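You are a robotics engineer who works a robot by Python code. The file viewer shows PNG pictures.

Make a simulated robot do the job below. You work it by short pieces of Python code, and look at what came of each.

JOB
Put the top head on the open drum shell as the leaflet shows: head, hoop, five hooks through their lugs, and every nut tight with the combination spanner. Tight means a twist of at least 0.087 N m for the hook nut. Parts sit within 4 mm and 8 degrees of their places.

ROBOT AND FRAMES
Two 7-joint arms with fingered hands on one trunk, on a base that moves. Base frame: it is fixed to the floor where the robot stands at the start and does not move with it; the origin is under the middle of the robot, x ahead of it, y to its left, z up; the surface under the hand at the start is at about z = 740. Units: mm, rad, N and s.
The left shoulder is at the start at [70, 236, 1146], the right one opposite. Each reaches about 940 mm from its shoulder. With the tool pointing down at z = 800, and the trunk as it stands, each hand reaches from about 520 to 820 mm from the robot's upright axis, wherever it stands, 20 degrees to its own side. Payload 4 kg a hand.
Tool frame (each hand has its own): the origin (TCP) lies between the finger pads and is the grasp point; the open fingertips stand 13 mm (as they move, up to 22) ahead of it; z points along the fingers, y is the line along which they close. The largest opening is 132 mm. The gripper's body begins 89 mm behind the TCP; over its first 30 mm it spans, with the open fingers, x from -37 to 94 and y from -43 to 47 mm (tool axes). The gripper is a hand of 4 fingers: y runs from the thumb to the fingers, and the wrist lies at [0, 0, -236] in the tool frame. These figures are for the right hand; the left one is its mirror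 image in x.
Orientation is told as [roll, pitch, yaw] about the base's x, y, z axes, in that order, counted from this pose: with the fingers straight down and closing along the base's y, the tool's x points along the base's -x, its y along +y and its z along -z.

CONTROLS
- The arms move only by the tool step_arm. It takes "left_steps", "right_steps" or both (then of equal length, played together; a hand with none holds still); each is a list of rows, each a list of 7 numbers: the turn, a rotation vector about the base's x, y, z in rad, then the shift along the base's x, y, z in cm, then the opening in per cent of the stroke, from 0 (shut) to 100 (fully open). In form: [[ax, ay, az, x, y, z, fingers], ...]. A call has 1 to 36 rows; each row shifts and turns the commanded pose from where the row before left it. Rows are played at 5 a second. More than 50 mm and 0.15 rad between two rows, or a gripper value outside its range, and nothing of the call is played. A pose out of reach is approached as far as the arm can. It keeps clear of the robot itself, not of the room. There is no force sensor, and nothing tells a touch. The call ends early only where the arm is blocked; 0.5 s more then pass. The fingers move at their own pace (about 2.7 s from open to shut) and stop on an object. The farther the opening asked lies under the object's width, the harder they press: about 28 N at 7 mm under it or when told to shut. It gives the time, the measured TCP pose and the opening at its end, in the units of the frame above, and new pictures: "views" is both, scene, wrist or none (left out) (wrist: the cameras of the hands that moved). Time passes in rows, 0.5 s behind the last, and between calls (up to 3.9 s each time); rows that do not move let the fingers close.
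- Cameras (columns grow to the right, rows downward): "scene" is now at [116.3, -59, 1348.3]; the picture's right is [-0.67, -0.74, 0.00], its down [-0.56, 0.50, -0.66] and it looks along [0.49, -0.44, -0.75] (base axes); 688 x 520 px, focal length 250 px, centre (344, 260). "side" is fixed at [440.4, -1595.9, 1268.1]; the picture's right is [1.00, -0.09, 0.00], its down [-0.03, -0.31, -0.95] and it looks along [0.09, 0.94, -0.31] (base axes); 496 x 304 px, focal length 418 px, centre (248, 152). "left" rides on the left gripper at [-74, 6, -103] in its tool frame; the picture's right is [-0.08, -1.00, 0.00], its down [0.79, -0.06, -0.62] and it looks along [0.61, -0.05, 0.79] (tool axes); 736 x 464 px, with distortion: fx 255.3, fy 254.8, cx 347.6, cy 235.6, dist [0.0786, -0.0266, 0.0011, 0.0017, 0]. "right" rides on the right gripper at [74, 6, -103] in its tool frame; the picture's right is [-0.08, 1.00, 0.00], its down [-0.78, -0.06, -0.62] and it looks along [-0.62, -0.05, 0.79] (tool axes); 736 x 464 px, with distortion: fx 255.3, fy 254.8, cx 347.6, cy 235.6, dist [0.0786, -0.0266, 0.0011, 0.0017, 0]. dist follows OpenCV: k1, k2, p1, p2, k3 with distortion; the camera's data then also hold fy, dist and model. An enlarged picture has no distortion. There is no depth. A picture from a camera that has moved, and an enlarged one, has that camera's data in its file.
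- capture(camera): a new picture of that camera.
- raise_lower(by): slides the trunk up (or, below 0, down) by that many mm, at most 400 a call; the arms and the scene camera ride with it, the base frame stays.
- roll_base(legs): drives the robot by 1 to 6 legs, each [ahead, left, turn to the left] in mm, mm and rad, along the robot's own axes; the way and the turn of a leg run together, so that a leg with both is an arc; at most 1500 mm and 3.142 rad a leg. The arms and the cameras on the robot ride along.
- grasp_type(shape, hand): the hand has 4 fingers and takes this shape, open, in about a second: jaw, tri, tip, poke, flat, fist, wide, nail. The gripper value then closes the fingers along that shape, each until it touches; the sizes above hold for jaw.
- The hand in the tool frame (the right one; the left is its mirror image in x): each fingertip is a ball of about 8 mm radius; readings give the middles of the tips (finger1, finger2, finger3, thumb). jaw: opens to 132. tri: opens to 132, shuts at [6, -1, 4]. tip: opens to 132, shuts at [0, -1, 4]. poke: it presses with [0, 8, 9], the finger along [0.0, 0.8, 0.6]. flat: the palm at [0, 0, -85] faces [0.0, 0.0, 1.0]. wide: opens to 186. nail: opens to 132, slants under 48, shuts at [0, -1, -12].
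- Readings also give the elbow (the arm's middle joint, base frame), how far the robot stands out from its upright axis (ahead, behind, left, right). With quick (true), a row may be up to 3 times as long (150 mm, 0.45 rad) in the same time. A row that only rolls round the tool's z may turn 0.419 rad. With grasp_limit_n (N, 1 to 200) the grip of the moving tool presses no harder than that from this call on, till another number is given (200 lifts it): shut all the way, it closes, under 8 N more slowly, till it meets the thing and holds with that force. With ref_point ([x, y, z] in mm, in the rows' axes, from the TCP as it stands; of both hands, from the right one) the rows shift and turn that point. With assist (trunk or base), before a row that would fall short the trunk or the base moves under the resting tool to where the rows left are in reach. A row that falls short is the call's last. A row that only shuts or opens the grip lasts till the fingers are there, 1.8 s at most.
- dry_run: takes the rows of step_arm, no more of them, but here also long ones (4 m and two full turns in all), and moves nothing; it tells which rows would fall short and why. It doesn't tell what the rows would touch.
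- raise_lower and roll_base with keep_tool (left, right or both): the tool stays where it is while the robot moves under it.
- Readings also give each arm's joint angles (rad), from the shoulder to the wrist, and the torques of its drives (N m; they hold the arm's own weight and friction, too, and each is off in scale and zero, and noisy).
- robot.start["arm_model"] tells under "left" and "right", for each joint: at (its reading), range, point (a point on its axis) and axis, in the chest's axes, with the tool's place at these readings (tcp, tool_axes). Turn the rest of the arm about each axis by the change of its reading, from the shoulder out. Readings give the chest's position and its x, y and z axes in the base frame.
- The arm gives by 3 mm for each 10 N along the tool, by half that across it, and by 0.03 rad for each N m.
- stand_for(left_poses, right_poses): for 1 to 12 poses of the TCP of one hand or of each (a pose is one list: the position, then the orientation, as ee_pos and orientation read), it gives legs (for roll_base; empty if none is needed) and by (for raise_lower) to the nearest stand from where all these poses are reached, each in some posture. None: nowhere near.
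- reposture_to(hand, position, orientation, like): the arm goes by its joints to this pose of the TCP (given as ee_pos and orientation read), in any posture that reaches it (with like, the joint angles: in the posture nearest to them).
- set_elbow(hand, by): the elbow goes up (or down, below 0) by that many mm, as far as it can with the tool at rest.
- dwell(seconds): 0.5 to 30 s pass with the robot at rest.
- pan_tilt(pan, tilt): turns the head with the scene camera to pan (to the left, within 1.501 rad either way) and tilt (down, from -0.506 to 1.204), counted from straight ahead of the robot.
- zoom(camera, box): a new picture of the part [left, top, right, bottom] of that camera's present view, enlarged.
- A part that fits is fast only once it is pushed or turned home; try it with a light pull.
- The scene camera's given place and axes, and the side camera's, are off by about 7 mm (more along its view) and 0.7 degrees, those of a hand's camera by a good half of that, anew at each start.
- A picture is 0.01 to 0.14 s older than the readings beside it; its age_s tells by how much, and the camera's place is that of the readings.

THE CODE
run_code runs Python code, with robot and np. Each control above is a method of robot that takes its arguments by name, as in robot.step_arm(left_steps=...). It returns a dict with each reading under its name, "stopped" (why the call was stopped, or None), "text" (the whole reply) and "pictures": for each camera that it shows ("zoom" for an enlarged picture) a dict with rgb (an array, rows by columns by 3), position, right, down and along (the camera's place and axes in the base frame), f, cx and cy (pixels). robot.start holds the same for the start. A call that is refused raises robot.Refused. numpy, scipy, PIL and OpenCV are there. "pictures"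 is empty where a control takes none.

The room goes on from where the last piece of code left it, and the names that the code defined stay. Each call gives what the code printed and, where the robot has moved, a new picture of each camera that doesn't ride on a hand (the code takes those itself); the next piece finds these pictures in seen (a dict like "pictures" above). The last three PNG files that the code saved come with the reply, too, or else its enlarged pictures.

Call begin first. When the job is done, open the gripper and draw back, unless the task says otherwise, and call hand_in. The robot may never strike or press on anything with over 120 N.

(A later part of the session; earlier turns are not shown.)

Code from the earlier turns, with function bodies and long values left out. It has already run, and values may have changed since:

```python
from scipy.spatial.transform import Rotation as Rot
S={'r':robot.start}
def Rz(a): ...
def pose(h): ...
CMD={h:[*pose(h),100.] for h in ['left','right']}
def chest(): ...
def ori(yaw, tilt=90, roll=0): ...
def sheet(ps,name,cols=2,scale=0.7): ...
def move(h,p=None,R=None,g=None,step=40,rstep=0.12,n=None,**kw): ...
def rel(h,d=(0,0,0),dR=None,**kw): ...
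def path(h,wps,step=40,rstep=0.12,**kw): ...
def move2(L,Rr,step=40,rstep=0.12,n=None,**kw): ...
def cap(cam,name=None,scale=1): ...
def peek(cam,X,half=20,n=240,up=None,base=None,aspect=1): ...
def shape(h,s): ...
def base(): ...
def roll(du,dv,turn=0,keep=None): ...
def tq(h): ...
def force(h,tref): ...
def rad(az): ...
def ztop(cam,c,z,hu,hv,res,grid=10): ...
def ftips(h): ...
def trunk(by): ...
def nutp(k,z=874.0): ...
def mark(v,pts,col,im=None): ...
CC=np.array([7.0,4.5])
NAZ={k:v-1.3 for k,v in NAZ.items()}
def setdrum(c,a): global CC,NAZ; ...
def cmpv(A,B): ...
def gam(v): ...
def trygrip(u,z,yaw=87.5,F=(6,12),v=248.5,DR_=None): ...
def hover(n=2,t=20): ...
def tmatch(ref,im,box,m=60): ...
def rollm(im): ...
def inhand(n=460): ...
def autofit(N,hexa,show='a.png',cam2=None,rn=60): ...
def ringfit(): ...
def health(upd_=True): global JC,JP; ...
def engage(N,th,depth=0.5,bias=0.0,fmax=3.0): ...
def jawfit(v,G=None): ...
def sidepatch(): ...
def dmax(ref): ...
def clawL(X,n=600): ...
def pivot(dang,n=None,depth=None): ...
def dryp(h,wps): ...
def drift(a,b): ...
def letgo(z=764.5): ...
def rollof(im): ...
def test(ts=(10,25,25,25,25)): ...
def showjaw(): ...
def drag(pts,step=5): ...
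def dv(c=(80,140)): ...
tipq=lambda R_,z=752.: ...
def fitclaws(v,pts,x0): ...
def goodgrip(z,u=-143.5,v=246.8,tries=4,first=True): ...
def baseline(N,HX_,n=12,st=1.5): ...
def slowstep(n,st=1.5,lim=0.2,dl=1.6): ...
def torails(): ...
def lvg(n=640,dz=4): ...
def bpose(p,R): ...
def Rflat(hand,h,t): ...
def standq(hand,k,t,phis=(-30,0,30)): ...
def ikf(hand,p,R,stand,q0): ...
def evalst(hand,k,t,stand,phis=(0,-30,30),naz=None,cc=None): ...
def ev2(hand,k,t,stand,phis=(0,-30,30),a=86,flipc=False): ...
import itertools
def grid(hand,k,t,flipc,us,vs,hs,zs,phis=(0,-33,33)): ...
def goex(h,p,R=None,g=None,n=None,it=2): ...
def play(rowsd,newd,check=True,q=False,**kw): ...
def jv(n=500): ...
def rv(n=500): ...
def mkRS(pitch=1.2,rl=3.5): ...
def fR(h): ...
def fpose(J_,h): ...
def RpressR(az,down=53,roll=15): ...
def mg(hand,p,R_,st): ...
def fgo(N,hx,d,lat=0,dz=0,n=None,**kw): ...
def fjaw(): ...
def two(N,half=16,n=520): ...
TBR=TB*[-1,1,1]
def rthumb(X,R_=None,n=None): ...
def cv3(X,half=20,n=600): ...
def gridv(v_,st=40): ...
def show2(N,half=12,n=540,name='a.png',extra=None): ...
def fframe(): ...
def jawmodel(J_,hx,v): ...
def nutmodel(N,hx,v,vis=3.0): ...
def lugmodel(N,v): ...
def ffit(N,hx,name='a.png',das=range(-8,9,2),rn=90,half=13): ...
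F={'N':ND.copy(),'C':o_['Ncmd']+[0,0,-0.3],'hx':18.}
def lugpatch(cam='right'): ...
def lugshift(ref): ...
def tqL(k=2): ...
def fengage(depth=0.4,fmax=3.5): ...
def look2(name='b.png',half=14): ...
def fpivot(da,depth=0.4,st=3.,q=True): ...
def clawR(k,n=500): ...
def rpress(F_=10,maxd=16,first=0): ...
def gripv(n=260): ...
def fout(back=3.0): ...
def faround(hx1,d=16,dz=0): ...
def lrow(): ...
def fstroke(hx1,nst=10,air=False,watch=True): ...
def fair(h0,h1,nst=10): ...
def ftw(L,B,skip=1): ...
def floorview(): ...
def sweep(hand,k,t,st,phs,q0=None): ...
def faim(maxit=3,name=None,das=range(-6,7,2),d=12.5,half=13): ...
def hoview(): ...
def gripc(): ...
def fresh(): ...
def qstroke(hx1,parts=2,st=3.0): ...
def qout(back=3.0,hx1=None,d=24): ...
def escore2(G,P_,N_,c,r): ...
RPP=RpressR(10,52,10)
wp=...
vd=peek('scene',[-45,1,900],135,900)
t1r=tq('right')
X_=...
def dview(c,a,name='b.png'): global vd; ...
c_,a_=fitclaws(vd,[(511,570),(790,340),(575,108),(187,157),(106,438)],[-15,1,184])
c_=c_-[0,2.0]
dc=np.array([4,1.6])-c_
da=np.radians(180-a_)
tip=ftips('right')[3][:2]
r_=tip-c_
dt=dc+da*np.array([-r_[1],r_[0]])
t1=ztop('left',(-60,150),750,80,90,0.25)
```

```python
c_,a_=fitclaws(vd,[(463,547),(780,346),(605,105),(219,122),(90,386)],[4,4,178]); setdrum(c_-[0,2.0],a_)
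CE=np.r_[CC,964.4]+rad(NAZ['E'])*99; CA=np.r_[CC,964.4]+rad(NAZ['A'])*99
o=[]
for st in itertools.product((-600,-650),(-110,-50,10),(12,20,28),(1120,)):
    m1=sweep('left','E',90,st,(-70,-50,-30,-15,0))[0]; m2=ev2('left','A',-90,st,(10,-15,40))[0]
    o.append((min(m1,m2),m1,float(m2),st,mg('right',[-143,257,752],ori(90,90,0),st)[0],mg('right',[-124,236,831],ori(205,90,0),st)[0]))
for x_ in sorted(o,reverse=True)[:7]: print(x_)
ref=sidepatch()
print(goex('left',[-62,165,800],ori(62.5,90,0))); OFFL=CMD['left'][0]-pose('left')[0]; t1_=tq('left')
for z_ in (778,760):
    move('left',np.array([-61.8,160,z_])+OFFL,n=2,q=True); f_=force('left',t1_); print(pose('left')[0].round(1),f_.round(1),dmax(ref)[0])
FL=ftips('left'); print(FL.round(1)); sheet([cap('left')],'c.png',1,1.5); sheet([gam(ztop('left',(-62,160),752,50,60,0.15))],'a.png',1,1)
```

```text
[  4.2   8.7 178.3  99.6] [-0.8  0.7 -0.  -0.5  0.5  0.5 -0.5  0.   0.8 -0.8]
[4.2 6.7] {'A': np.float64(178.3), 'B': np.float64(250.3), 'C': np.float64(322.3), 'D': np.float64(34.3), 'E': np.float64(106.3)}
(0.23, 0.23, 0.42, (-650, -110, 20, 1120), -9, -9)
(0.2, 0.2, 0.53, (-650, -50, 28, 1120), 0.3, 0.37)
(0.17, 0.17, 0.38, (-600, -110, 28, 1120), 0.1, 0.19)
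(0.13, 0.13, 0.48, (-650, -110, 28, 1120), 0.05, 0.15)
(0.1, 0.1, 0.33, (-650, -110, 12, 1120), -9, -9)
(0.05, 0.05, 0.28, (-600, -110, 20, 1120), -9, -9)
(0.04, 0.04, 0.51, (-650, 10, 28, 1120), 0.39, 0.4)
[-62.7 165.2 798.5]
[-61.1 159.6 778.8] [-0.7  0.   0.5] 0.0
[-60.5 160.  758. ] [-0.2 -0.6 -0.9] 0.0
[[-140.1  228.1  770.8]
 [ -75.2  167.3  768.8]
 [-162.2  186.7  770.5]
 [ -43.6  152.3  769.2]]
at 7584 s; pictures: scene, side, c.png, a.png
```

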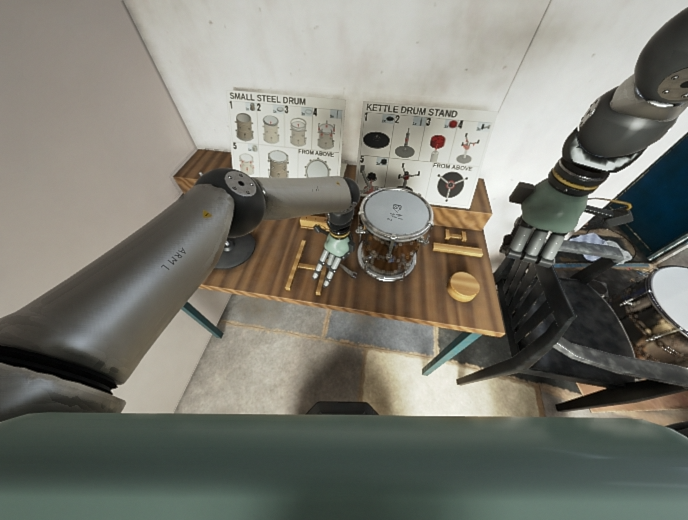

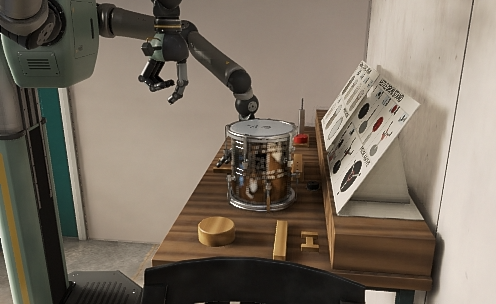

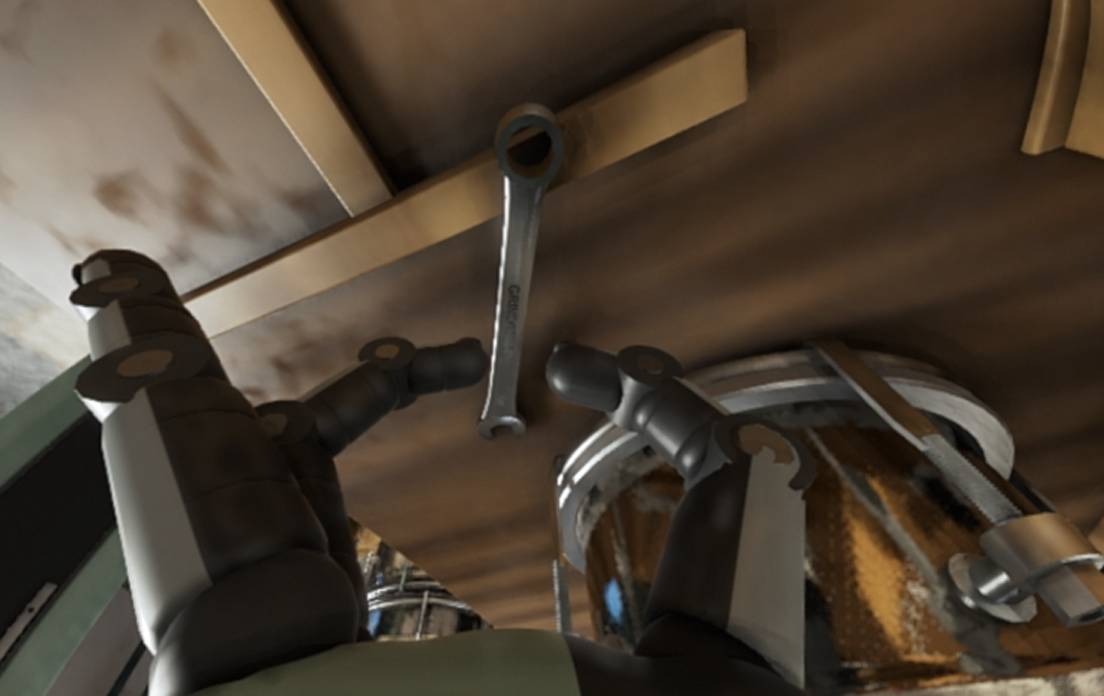

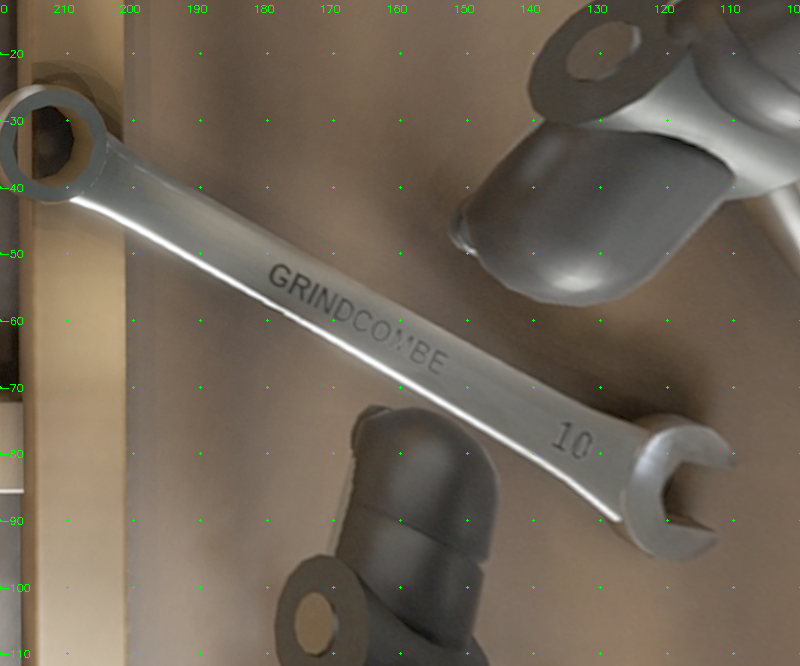

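```python
rel('left',[-3.0,1.5,0],n=1,q=True); t1_=tq('left'); print(goex('left',[-63.3,161.4,745.8],n=4,it=1),force('left',t1_).round(1)); c0=cap('left')
rel('left',g=0,n=1,grasp_limit_n=5,q=True); rel('left',n=5); c1=cap('left')
rel('left',[0,0,26],n=4); b_=cap('left'); sheet([c1,b_],'c.png',2,1.3); sheet([peek('scene',pose('left')[0],70,500),peek('side',pose('left')[0],70,500)],'a.png',2,1)
```

```text
[-62.7 161.5 746.3] [ 0.4 -0.7 -0.3]
left pos [-62.9 160.4 747.6] rpy [ 0.2 -0.1 62.5] w 5.1 | err [-2.1 -0.   2.9] [0.1 0.1 0. ] g 0 q [ 1.44 -0.13 -2.22  0.79 -1.01  0.33 -1.17] t 7588.3
left pos [-63.9 161.5 772.1] rpy [ 0.2  0.1 62.5] w 4.5 | err [-3.1  1.   1.4] [0.  0.2 0. ] g 0 q [ 1.49 -0.1  -2.2   0.86 -1.03  0.32 -1.14] t 7589.6
at 7590 s; pictures: scene, side, c.png, a.png
```

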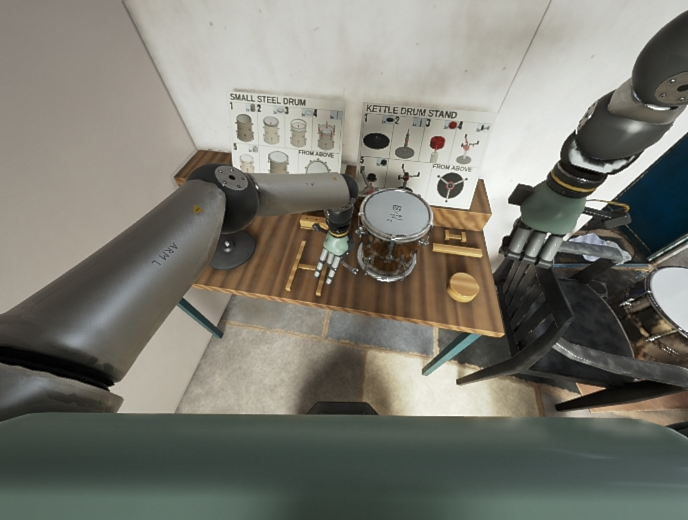

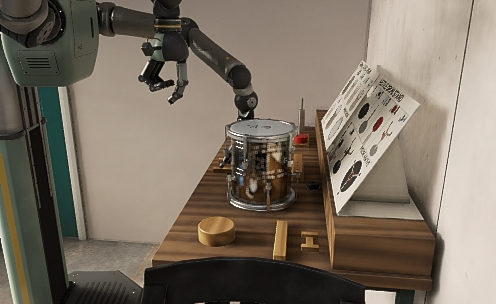

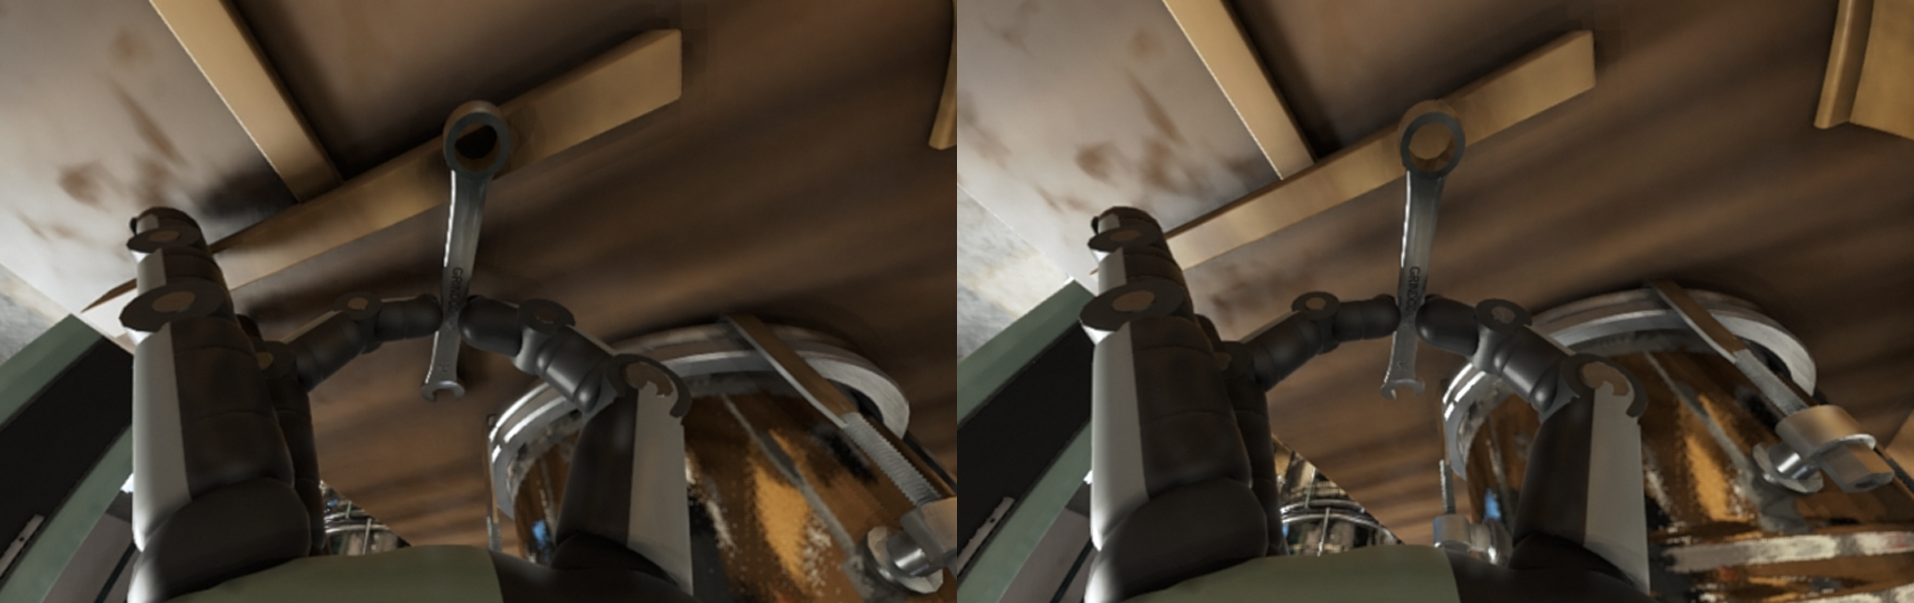

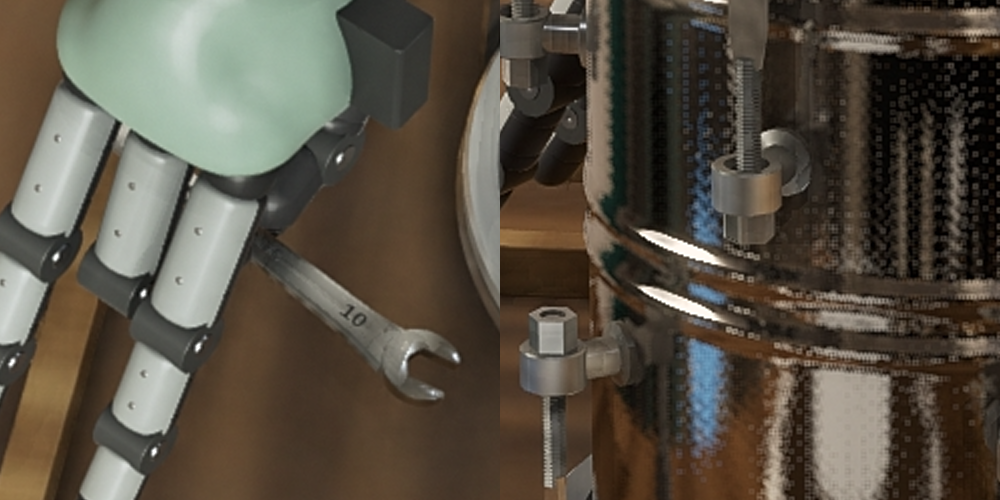

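```python
wp=[([-70,185,797],None,None,2),([-80,250,800],ori(110,90,0),None,None),([-100,280,800],ori(190,90,0),None,None),([-143,252,790],ori(273,90,0),None,None),([-143,252,768],None,None,2)]
path('left',wp,step=35,rstep=0.15); print(goex('left',[-143,252,753.6],n=5,it=1))
rel('left',g=18,n=1,q=True); rel('left',[0,0,30],n=3,q=True); tB=ztop('left',(-143,255),759,40,90,0.25)
path('left',[([-143,280,900],ori(250,90,0),None,None),([-140,360,1000],ori(150,90,0),None,None),([-120,380,1080],ori(20,90,0),None,None)],rstep=0.15,q=True)
rel('right',[0,60,70],q=True)
b0=base(); roll(0,0,27-b0[1]); b0=base()[0]; roll(-648-b0[0],-58-b0[1]); trunk(1125-chest()[0][2])
shape('left','jaw'); shape('right','nail'); move2((None,None,20),(None,None,16),q=True); rel('left',n=3,q=True)
HH=28.; HP=np.array([-95,255,835.]); RLF=Rflat('left',HH,90); PRN=HP-rad(HH)*28+[0,0,-4.5]
Rm=Rot.from_rotvec(Rot.from_matrix(RLF@CMD['left'][1].T).as_rotvec()/2).as_matrix()@CMD['left'][1]
path('left',[([-160,430,900],Rm,None,None),(HP+rad(HH+90)*190+[0,0,10],RLF,None,None)],rstep=0.15)
path('right',[([-200,100,1020],ori(90,90,0),None,None),([-160,240,900],ori(90,90,0),None,None),([-143,257,790],ori(90,90,0),None,None)],rstep=0.15,q=True)
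print(goex('right',[-143,257.5,775]))
t1=ztop('right',(-143,255),759,40,80,0.2); print(ftips('right').round(1)); sheet([tB,t1],'b.png',1,1)
print(dryp('right',[([-143,257,752],ori(90,90,0)),([-135,255,795],ori(100,90,0)),([-125,250,815],ori(160,90,0)),(PRN,ori(HH+180,90,0))]), dryp('left',[(HP+rad(HH+90)*110,RLF)]))
```

```text
left pos [-145.5  252.9  770. ] rpy [ -0.3   0.  -87.2] w 3.9 | err [-2.5  0.9  2. ] [-0.   0.3 -0.2] g 0 q [ 1.34  0.37 -1.77  1.35 -1.25 -0.14  2.43] t 7595.9
[-142.6  250.7  754.2]
base (array([-670.117,   42.633]), np.float64(27.53062205603606))
left pos [-248.6  528.2 1081.5] rpy [-0.1  0.3 37.7] w 22.9 | err [0. 0. 0.] [0. 0. 0.] g 18 q [ 2.25  0.47 -2.31  1.51 -1.22  0.62 -2.03] t 7610.9
right pos [-158.4   10.9 1150.7] rpy [ 0.   0.2 97.6] w 0.0 | err [0. 0. 0.] [0. 0. 0.] g 100 q [ 2.61  0.8  -2.23  2.1  -1.38  0.65 -0.1 ] t 7610.9
base (array([-651.68 ,  -55.624]), np.float64(27.473326276522975))
left pos [-226.4  427.1 1080.4] rpy [ 0.1  0.3 37.7] w 22.9 | err [0. 0. 0.] [0. 0. 0.] g 18 q [ 2.25  0.47 -2.31  1.51 -1.22  0.62 -2.03] t 7612.6
right pos [-137.1  -91.6 1149.4] rpy [ 0.   0.1 97.6] w 0.0 | err [0. 0. 0.] [0. 0. 0.] g 100 q [ 2.6   0.8  -2.23  2.1  -1.38  0.65 -0.1 ] t 7612.6
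left pos [-227.4  428.4  947.7] rpy [-0.1  0.3 37.7] w 22.9 | err [0. 0. 0.] [0. 0. 0.] g 18 q [ 2.25  0.47 -2.31  1.51 -1.22  0.62 -2.03] t 7614.9
right pos [-138.5  -90.5 1016.5] rpy [-0.1  0.2 97.7] w 0.0 | err [0. 0. 0.] [0. 0. 0.] g 100 q [ 2.6   0.8  -2.23  2.09 -1.38  0.65 -0.1 ] t 7614.9
chest [-644.703  -53.834 1125.9  ]
left pos [-185.4  423.1  842.8] rpy [-89.9   0.1  28.3] w 26.7 | err [-1.2  0.4 -2.2] [0.1 0.1 0.3] g 20 q [ 1.1   0.81 -1.52  0.94 -0.2   1.42 -2.2 ] t 7624.1
[-145.3  256.1  775.4]
[[-247.1  233.8  787.3]
 [-163.5  256.9  786.3]
 [-249.   279.4  787.7]
 [-125.1  255.4  787.7]]
every row is in reach every row is in reach
at 7630 s; pictures: scene, side, b.png
```

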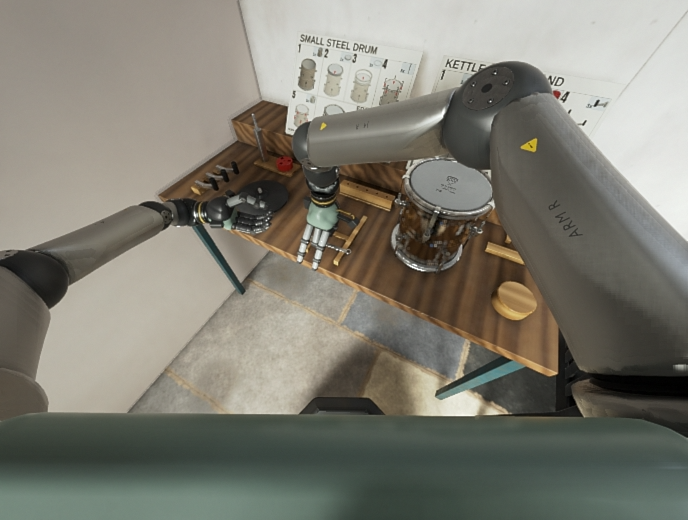

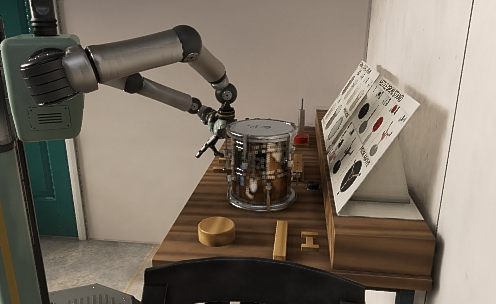

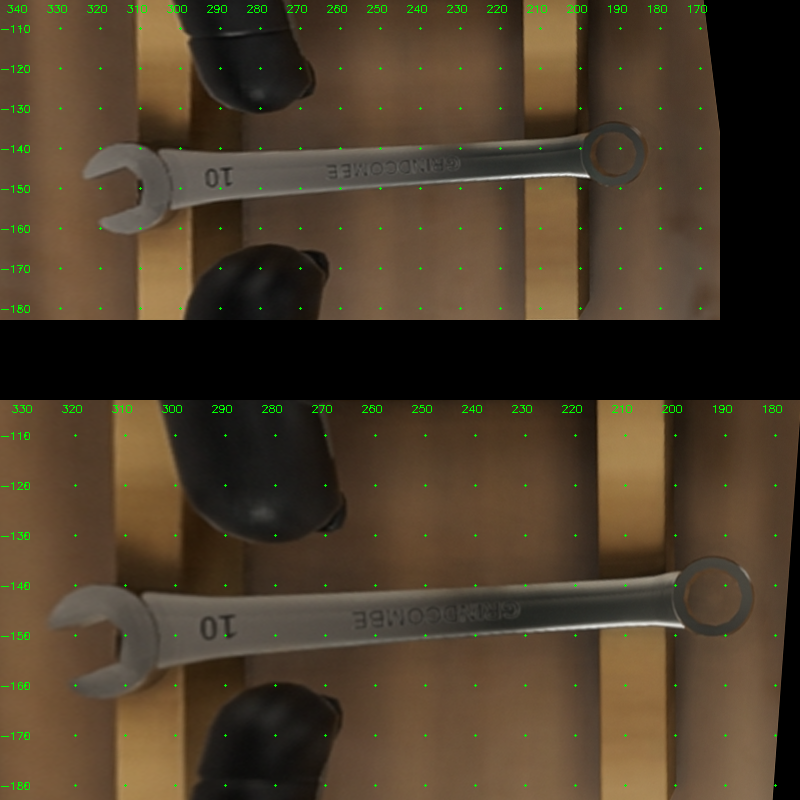

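```python
print(goex('right',[-145.4,257,752.3],ori(93.7,90,0),n=4))
rel('right',g=0,n=1,grasp_limit_n=5,q=True); rel('right',n=3,q=True); rel('right',[0,0,16],n=3)
assert 3<S['r']['right_grip_width']<8
path('right',[([-135,255,795],ori(100,90,0),None,None),([-125,250,815],ori(160,90,0),None,None),(PRN+[1,-0.5,-1.5],ori(HH+180,90,0),None,None)],rstep=0.14)
OFFL=np.array([0.3,-0.3,1.9])
path('left',[(HP+rad(HH+90)*50+OFFL,None,None,None),(HP+rad(HH+90)*6+OFFL,None,None,4)])
hoview()
```

```text
[-145.2  256.7  752.2]
right pos [-144.   255.8  767.1] rpy [-0.1  0.2 93.8] w 3.8 | err [ 1.3 -1.4 -2.4] [-0.2 -0.1  0.1] g 0 q [ 1.8  -0.14 -2.19  1.14 -1.05  0.47  0.17] t 7634.8
right pos [-117.1  240.   829. ] rpy [   0.2   -0.3 -151.8] w 2.8 | err [ 1.6 -1.3  0. ] [-0.3  0.2  0.2] g 0 q [ 1.95 -0.1  -2.26  1.18 -1.01  0.61 -1.83] t 7638.2
left pos [-96.5 260.1 835.2] rpy [-89.9   0.2  28.3] w 26.7 | err [ 1.   0.1 -1.7] [0.  0.2 0.3] g 20 q [ 1.06  0.62 -1.47  1.14 -0.15  1.03 -2.16] t 7640.2
at 7640 s; pictures: scene, side, c.png, b.png
```

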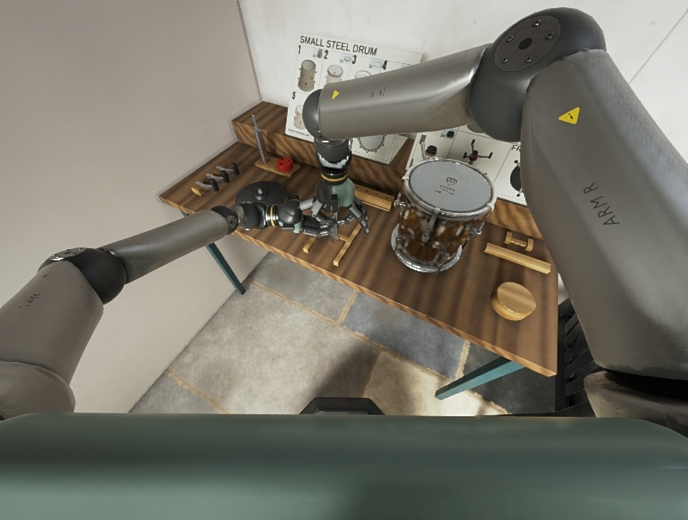

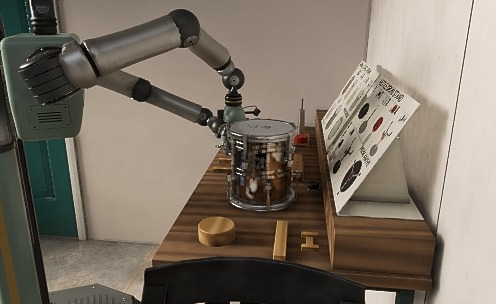

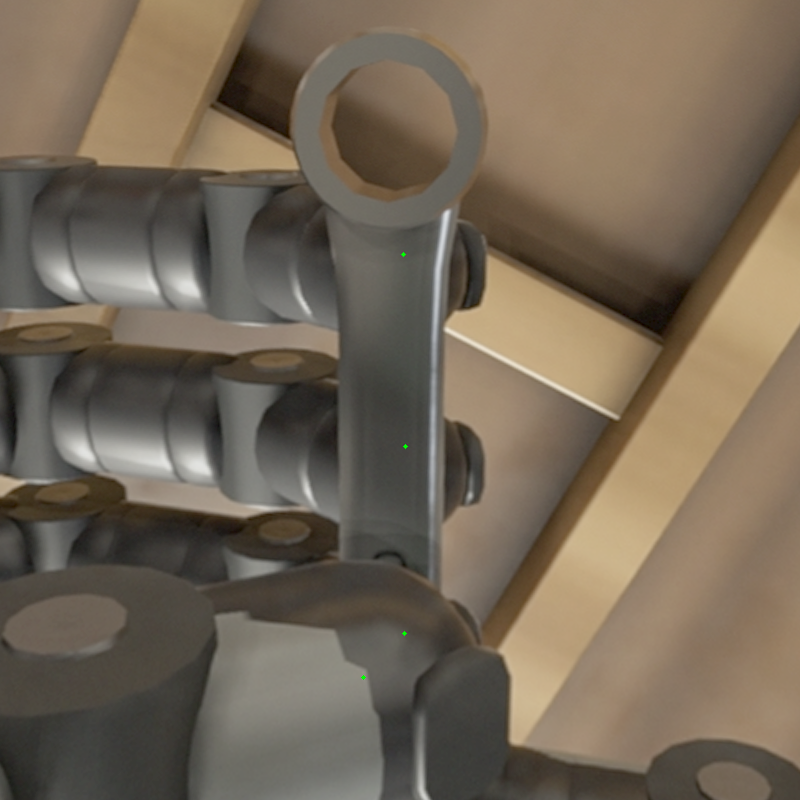

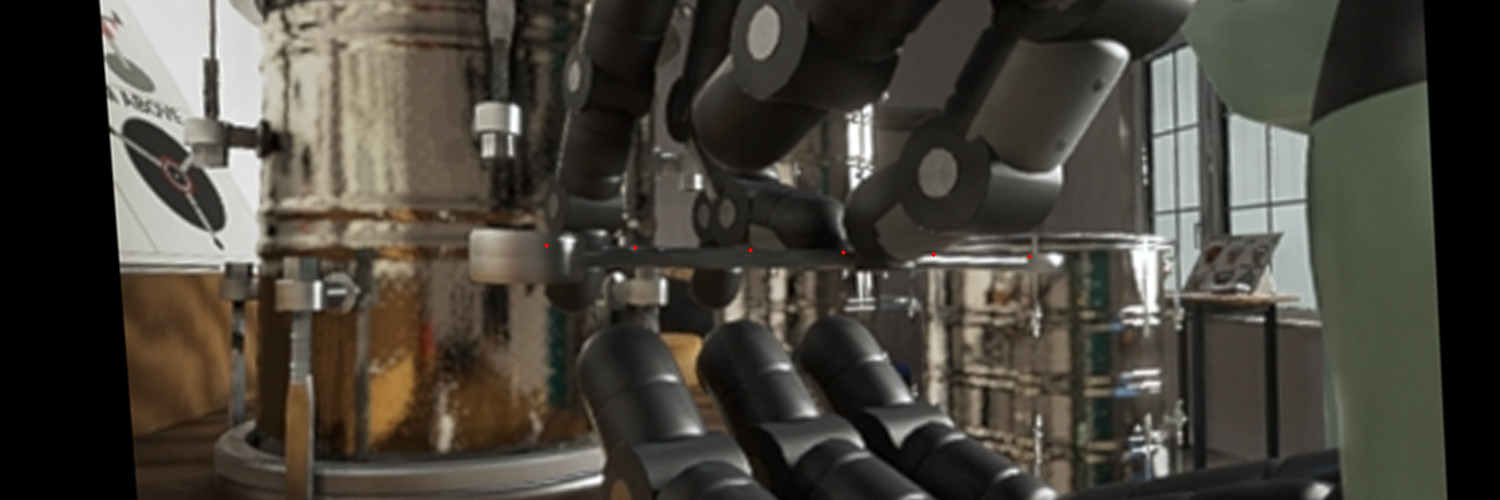

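```python
rel('left',-rad(HH+90)*2.6+[0,0,-2.5],n=2,q=True)
rel('left',g=0,n=1,grasp_limit_n=15,q=True); rel('left',n=2,q=True)
assert S['r']['left_grip_width']<6
rel('right',g=14,n=1,q=True); rel('right',-rad(HH)*12+[0,0,25],n=3,q=True); T_GRIP=S['r']['time_s']
a_=peek('right',HP,40,600,up=rad(HH)); GC=[gripc()]; print(np.array(S['r']['left_fingertips']))
JLF=np.array([85.0,0.3,5.5]); JOFF=-16.; RSF=mkRS(0.5,4.5)
NE=nutp('E',875.5); HXE=39.5+(NAZ['E']-119.2)+60; print(HXE)
move('right',[-140,200,960],ori(190,90,0),rstep=0.15,q=True)
move2((CMD['left'][0]+[20,10,40],fR(45)),([-120,130,1040],ori(120,90,0)),rstep=0.15,q=True)
RPE=RpressR(-5); PVE=CE+rad(NAZ['E'])*28+[0,0,40]
move2(fpose(NE+rad(HXE)*50,HXE+JOFF),(PVE+[-20,0,40]-RPE@TBR,ori(30,90,0)),rstep=0.15,q=True); shape('right','poke')
move2(fpose(NE+rad(HXE)*22,HXE+JOFF),(PVE-RPE@TBR,RPE),rstep=0.15)
F.update(N=NE.copy(),C=NE.copy(),hx=HXE,pj=(0,0),rj=7,pn=(0,0),rn=5,rl=4.5); GC.append(gripc())
o_=ffit(NE,HXE,'a.png',range(-8,9,2),half=20); print(o_['Ncmd'].round(1),NE.round(1)); sheet(GC,'c.png',1,1.2); sheet([gam(a_)],'b.png',1,1)
```

```text
[[-23.4   6.1   4.8]
 [  0.7   5.7   5.1]
 [ 22.4   6.9   4.4]
 [  0.1  -8.8   3.3]]
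86.5751314295615
left pos [ -0.9 212.  873.7] rpy [-85.2   0.8  70.7] w 0.9 | err [ 0.3 -0.7 -1.8] [-0.2  0.4  0.1] g 0 q [ 0.88  0.56 -1.3   1.62  0.11 -0.16 -2.13] t 7656.4
right pos [ -33.8  126.1 1005.2] rpy [-11.3 -35.8  13.7] w 0.0 | err [-0.1  0.3 -2.8] [-0.1 -0.3 -0. ] g 100 q [ 2.35  0.11 -2.19  1.72 -1.29  0.12  1.74] t 7656.4
R jaw (-53, -2) 0.57 nut (0, -23) 0.87 hex 85 | L nut (-4, -7) 0.61 jaw (0, -7) res [ 0.   0.  -0.6 -0. ] | depth 25.3 lat -1.7 dz 1.3
[-24.  105.3 876.8] [-25.6 108.7 875.5]
at 7656 s; pictures: scene, side, a.png, c.png, b.png
```

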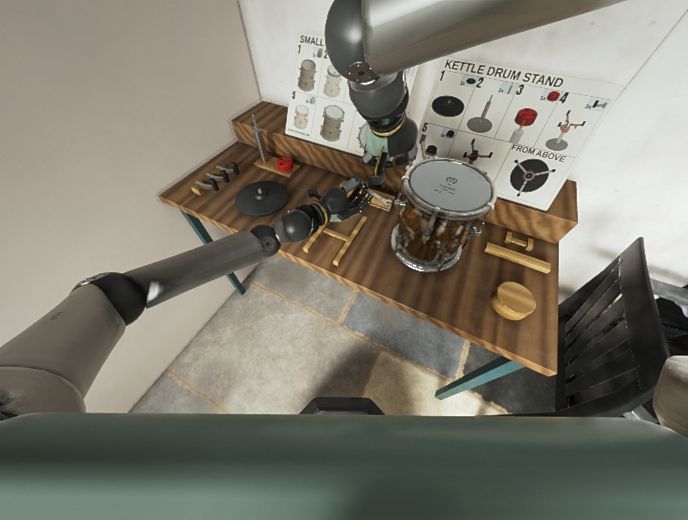

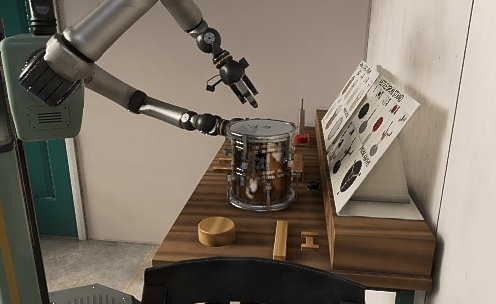

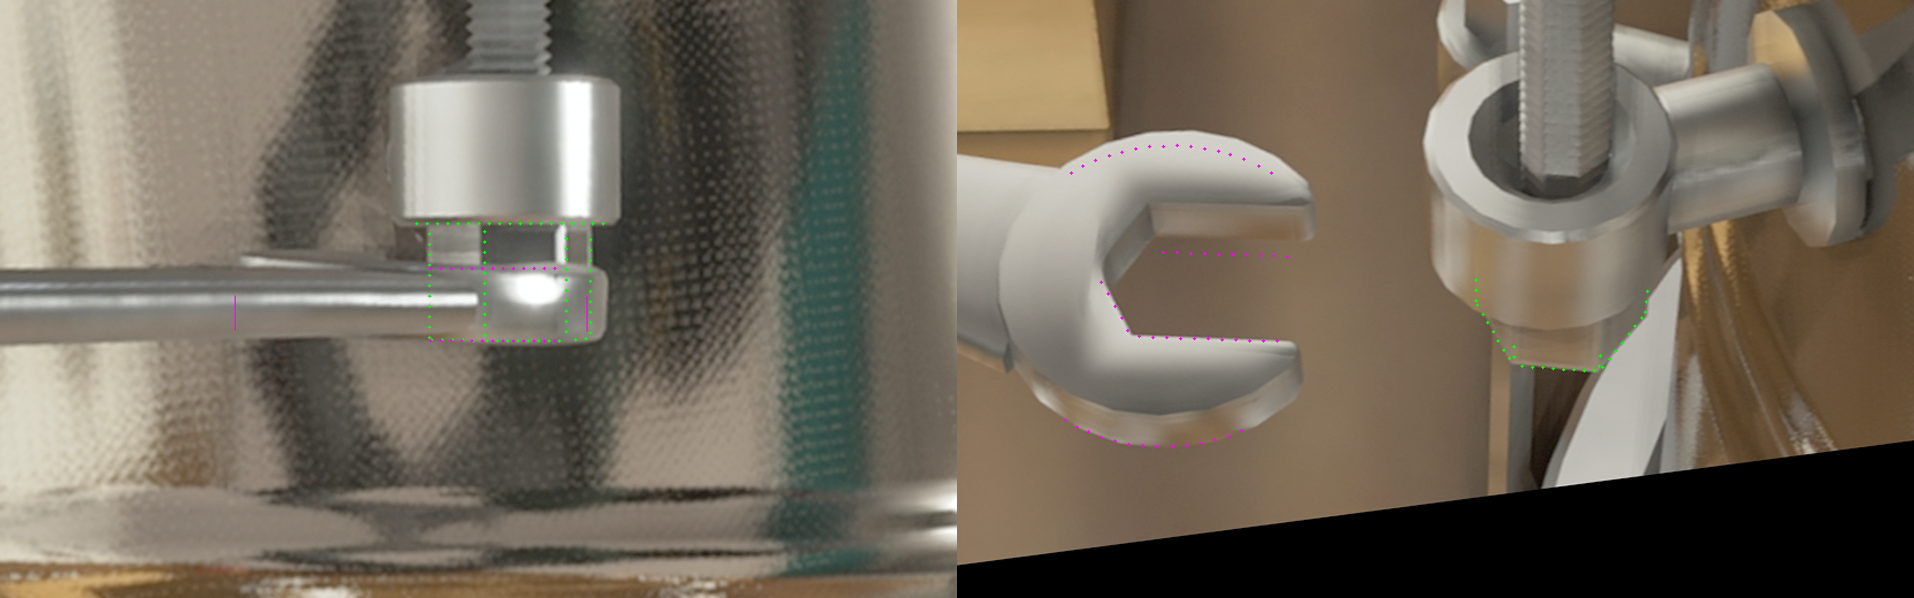

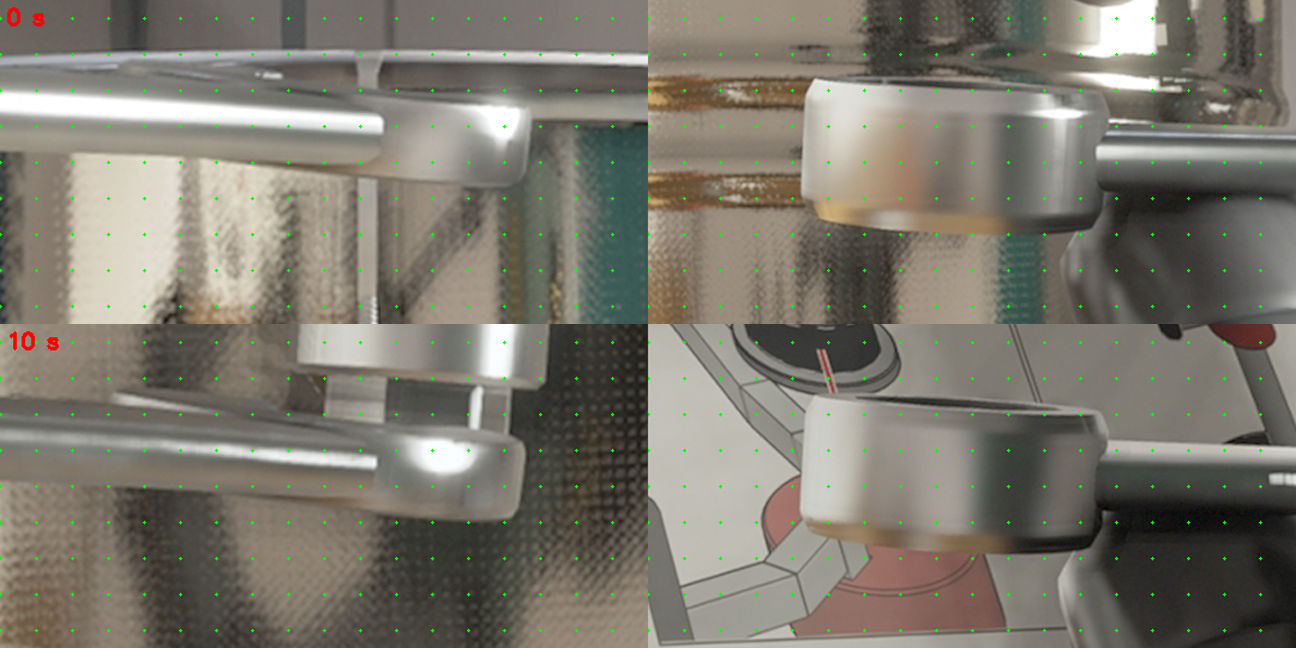

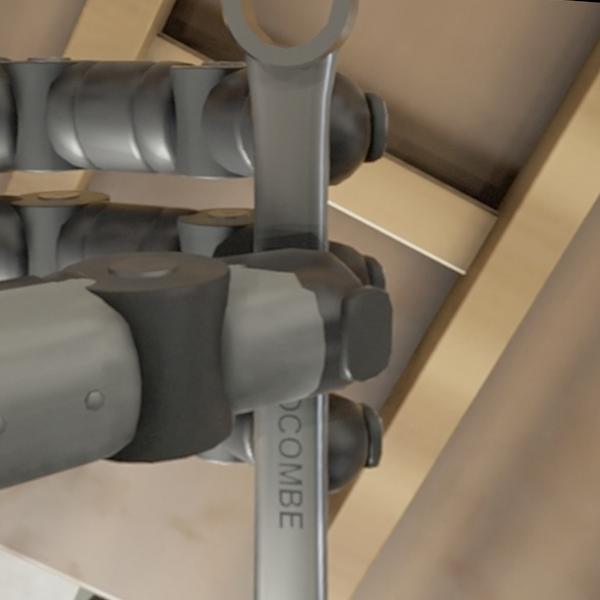

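```python
rel_=o_['rel'].copy(); JLF=np.array([85.0,-0.3,4.2]); RSF=mkRS(0.5,7.2)
F['C']=CMD['left'][0]+CMD['left'][1]@JLF+rel_+[0,0,-0.6]; F['hx']=85.; F.update(pj=(-4,0),rj=4,pn=(0,-1.6),rn=2.5,rl=2.5)
fgo(F['C'],85,15,n=2); o_=ffit(NE,85,'b.png',range(-4,5,2),half=16); print(F['C'].round(1),o_['Ncmd'].round(1),o_['ok'])
if o_['ok'] and np.linalg.norm(o_['Ncmd']-F['C'])<2.5:
    F['C']=o_['Ncmd']+[0,0,-0.5]; F['hx']=o_['hex']; GC=[gripc()]
    if fengage(depth=0.8):
        ims=look2(None); GC.append(gripc()); ref=sidepatch(); fpivot(14,depth=0.8,st=3.5); ims+=look2(None); GC.append(gripc()); print(dmax(ref)); sheet(ims,'a.png',2,0.9)
    sheet(GC,'c.png',1,1.0)
```

```text
R jaw (-49, -4) 0.50 nut (-5, -29) 0.92 hex 83 | L nut (-24, -6) 0.60 jaw (0, -3) res [-0.  -0.   0.3  0. ] | depth 14.3 lat 0.6 dz 1.1
[-25.2 105.8 876.9] [-25.6 106.5 878.1] True
half: push 1.2 side 0.8 up -0.1 drum 0.0
in: push 0.6 side -2.5 up -0.1 drum 0.0
(np.float64(3.577708763999664), '(0.0,2.6|0.68) (3.2,-1.6|0.93) (3.4,-1.4|0.94)')
at 7662 s; pictures: scene, side, b.png, a.png, c.png
```

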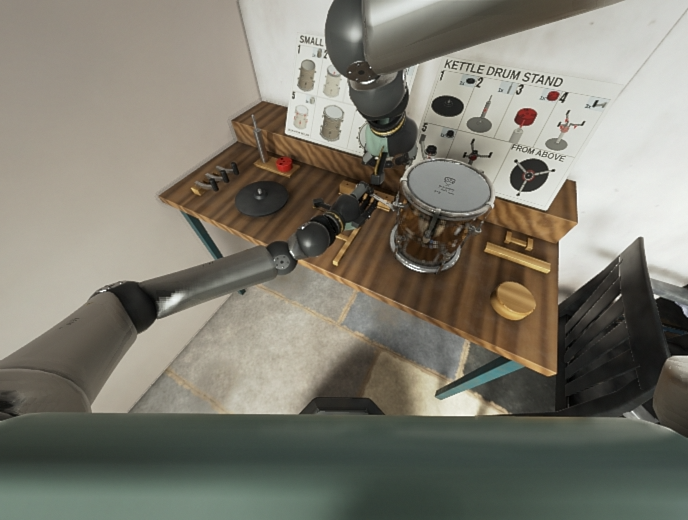

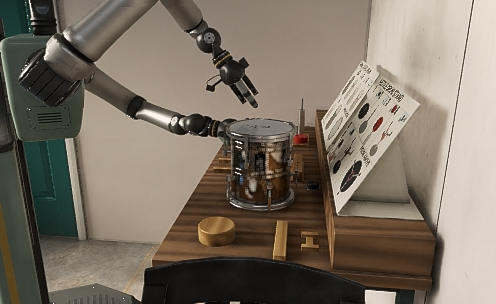

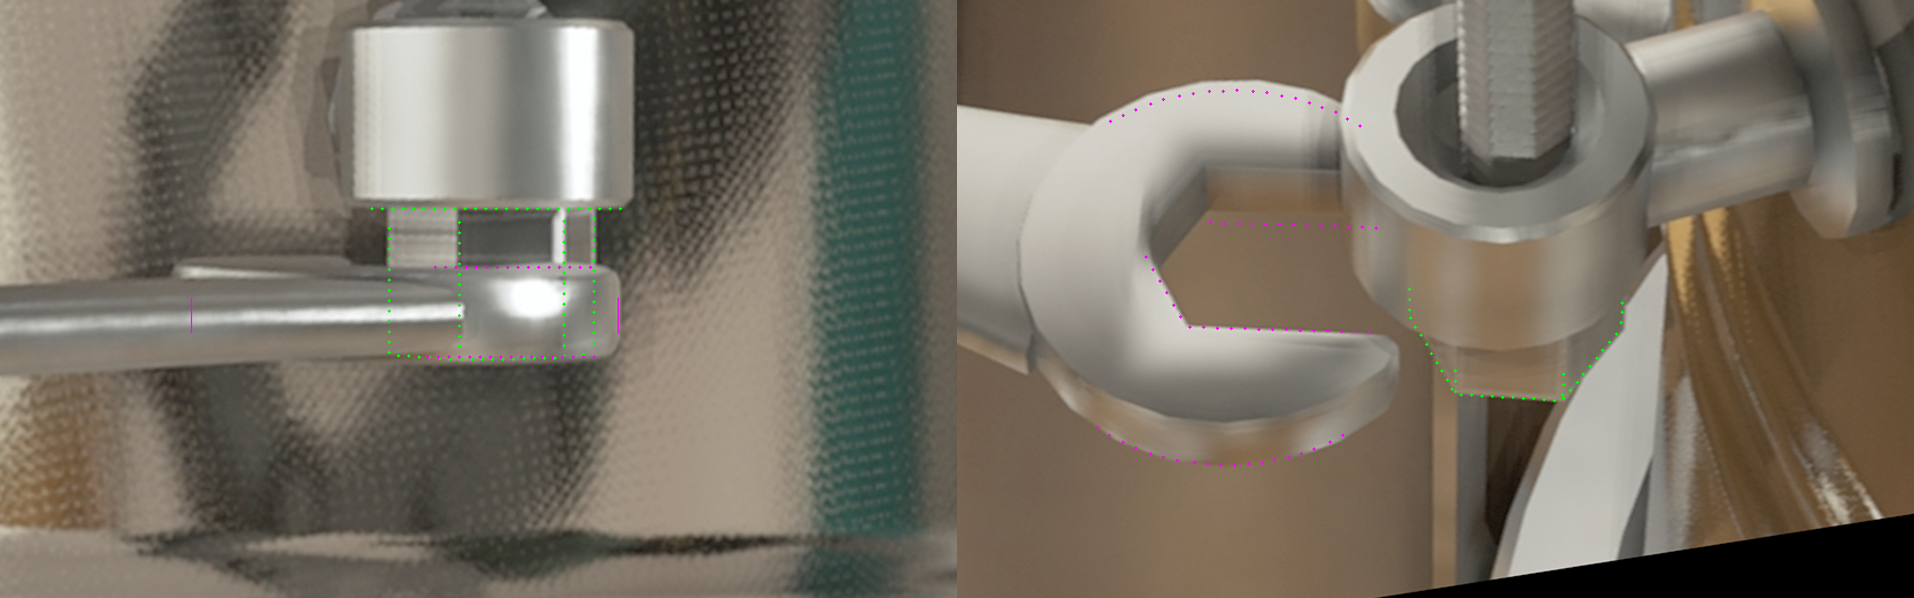

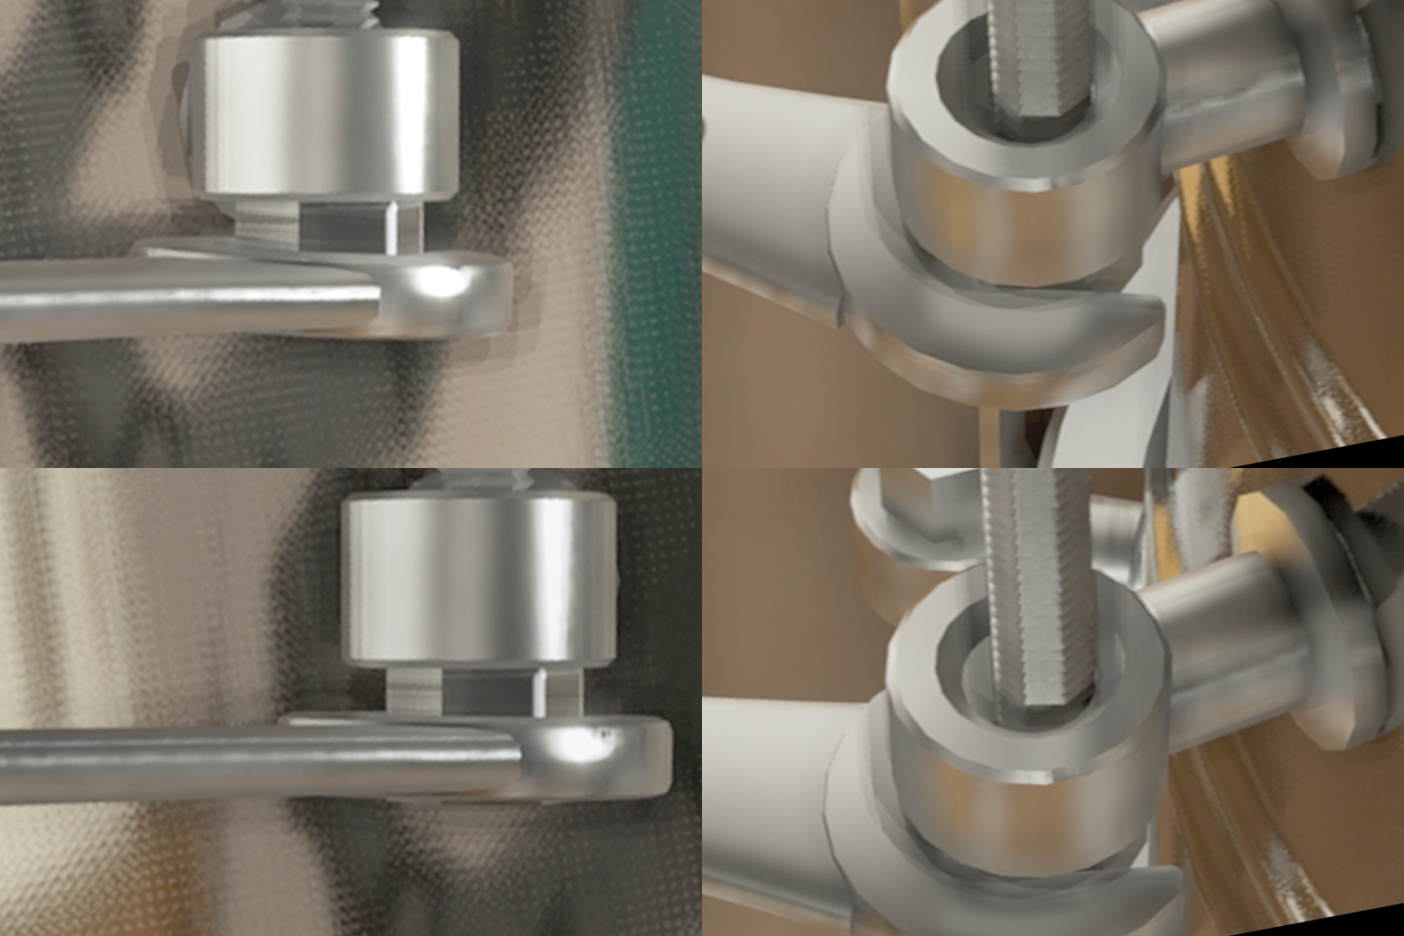

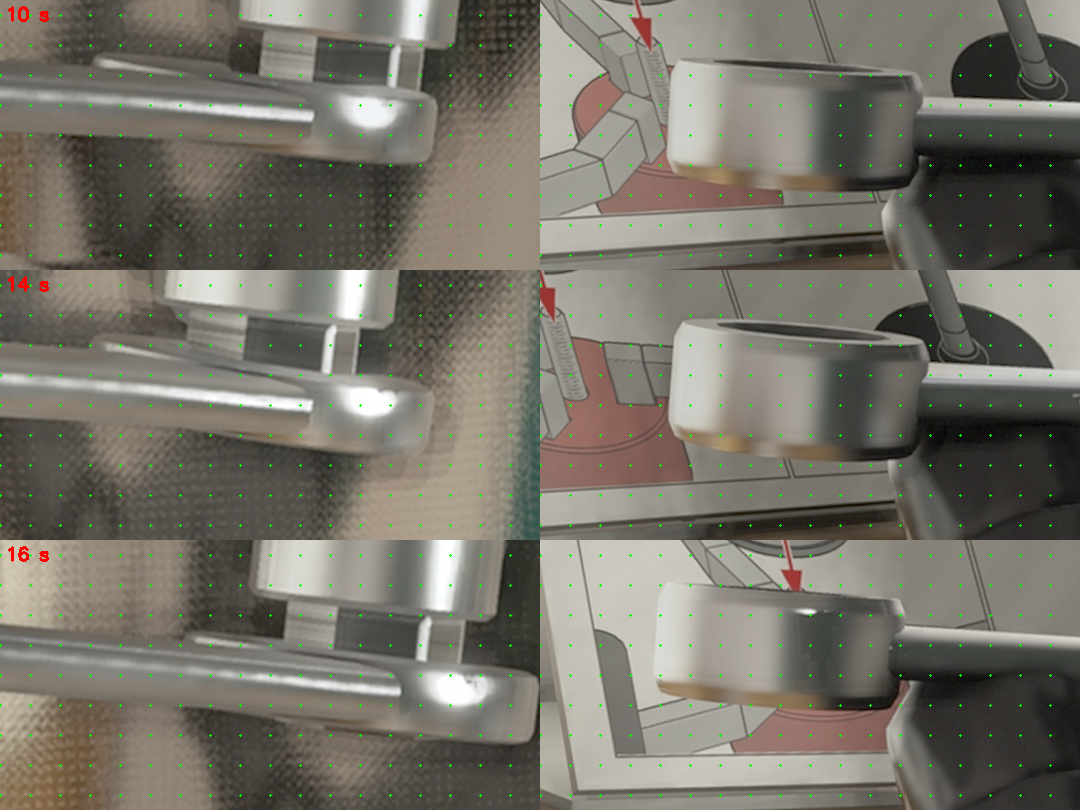

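```python
def rotabout(X,da,n=2):
    p0,Ra=CMD['left'][0].copy(),CMD['left'][1].copy(); X=np.array(X,float)
    path('left',[(X+Rz(da*(i+1)/n)@(p0-X),Rz(da*(i+1)/n)@Ra,None,1) for i in range(n)],q=True)
Nnow=F['C']+rad(F['hx']-16+90)*7.0; ref=sidepatch(); GC=[]
rotabout(Nnow,-4.5); GC.append(gripc()); rotabout(CMD['left'][0]+CMD['left'][1]@[0,0,3],-4.0); GC.append(gripc()); print(dmax(ref),S['r']['left_grip_width'],np.array(S['r']['left_fingertips']))
sheet(GC,'c.png',1,1.0); look2('a.png',18)
```

```text
(np.float64(0.0), '(0.0,0.0|1.00) (0.0,0.0|1.00) (0.0,0.0|1.00)') 0.0 [[-23.7   5.1   4.2]
 [ -0.3   4.6   5.4]
 [ 23.5   6.    5.4]
 [  0.   -8.4   2.1]]
at 7664 s; pictures: scene, side, c.png, a.png
```

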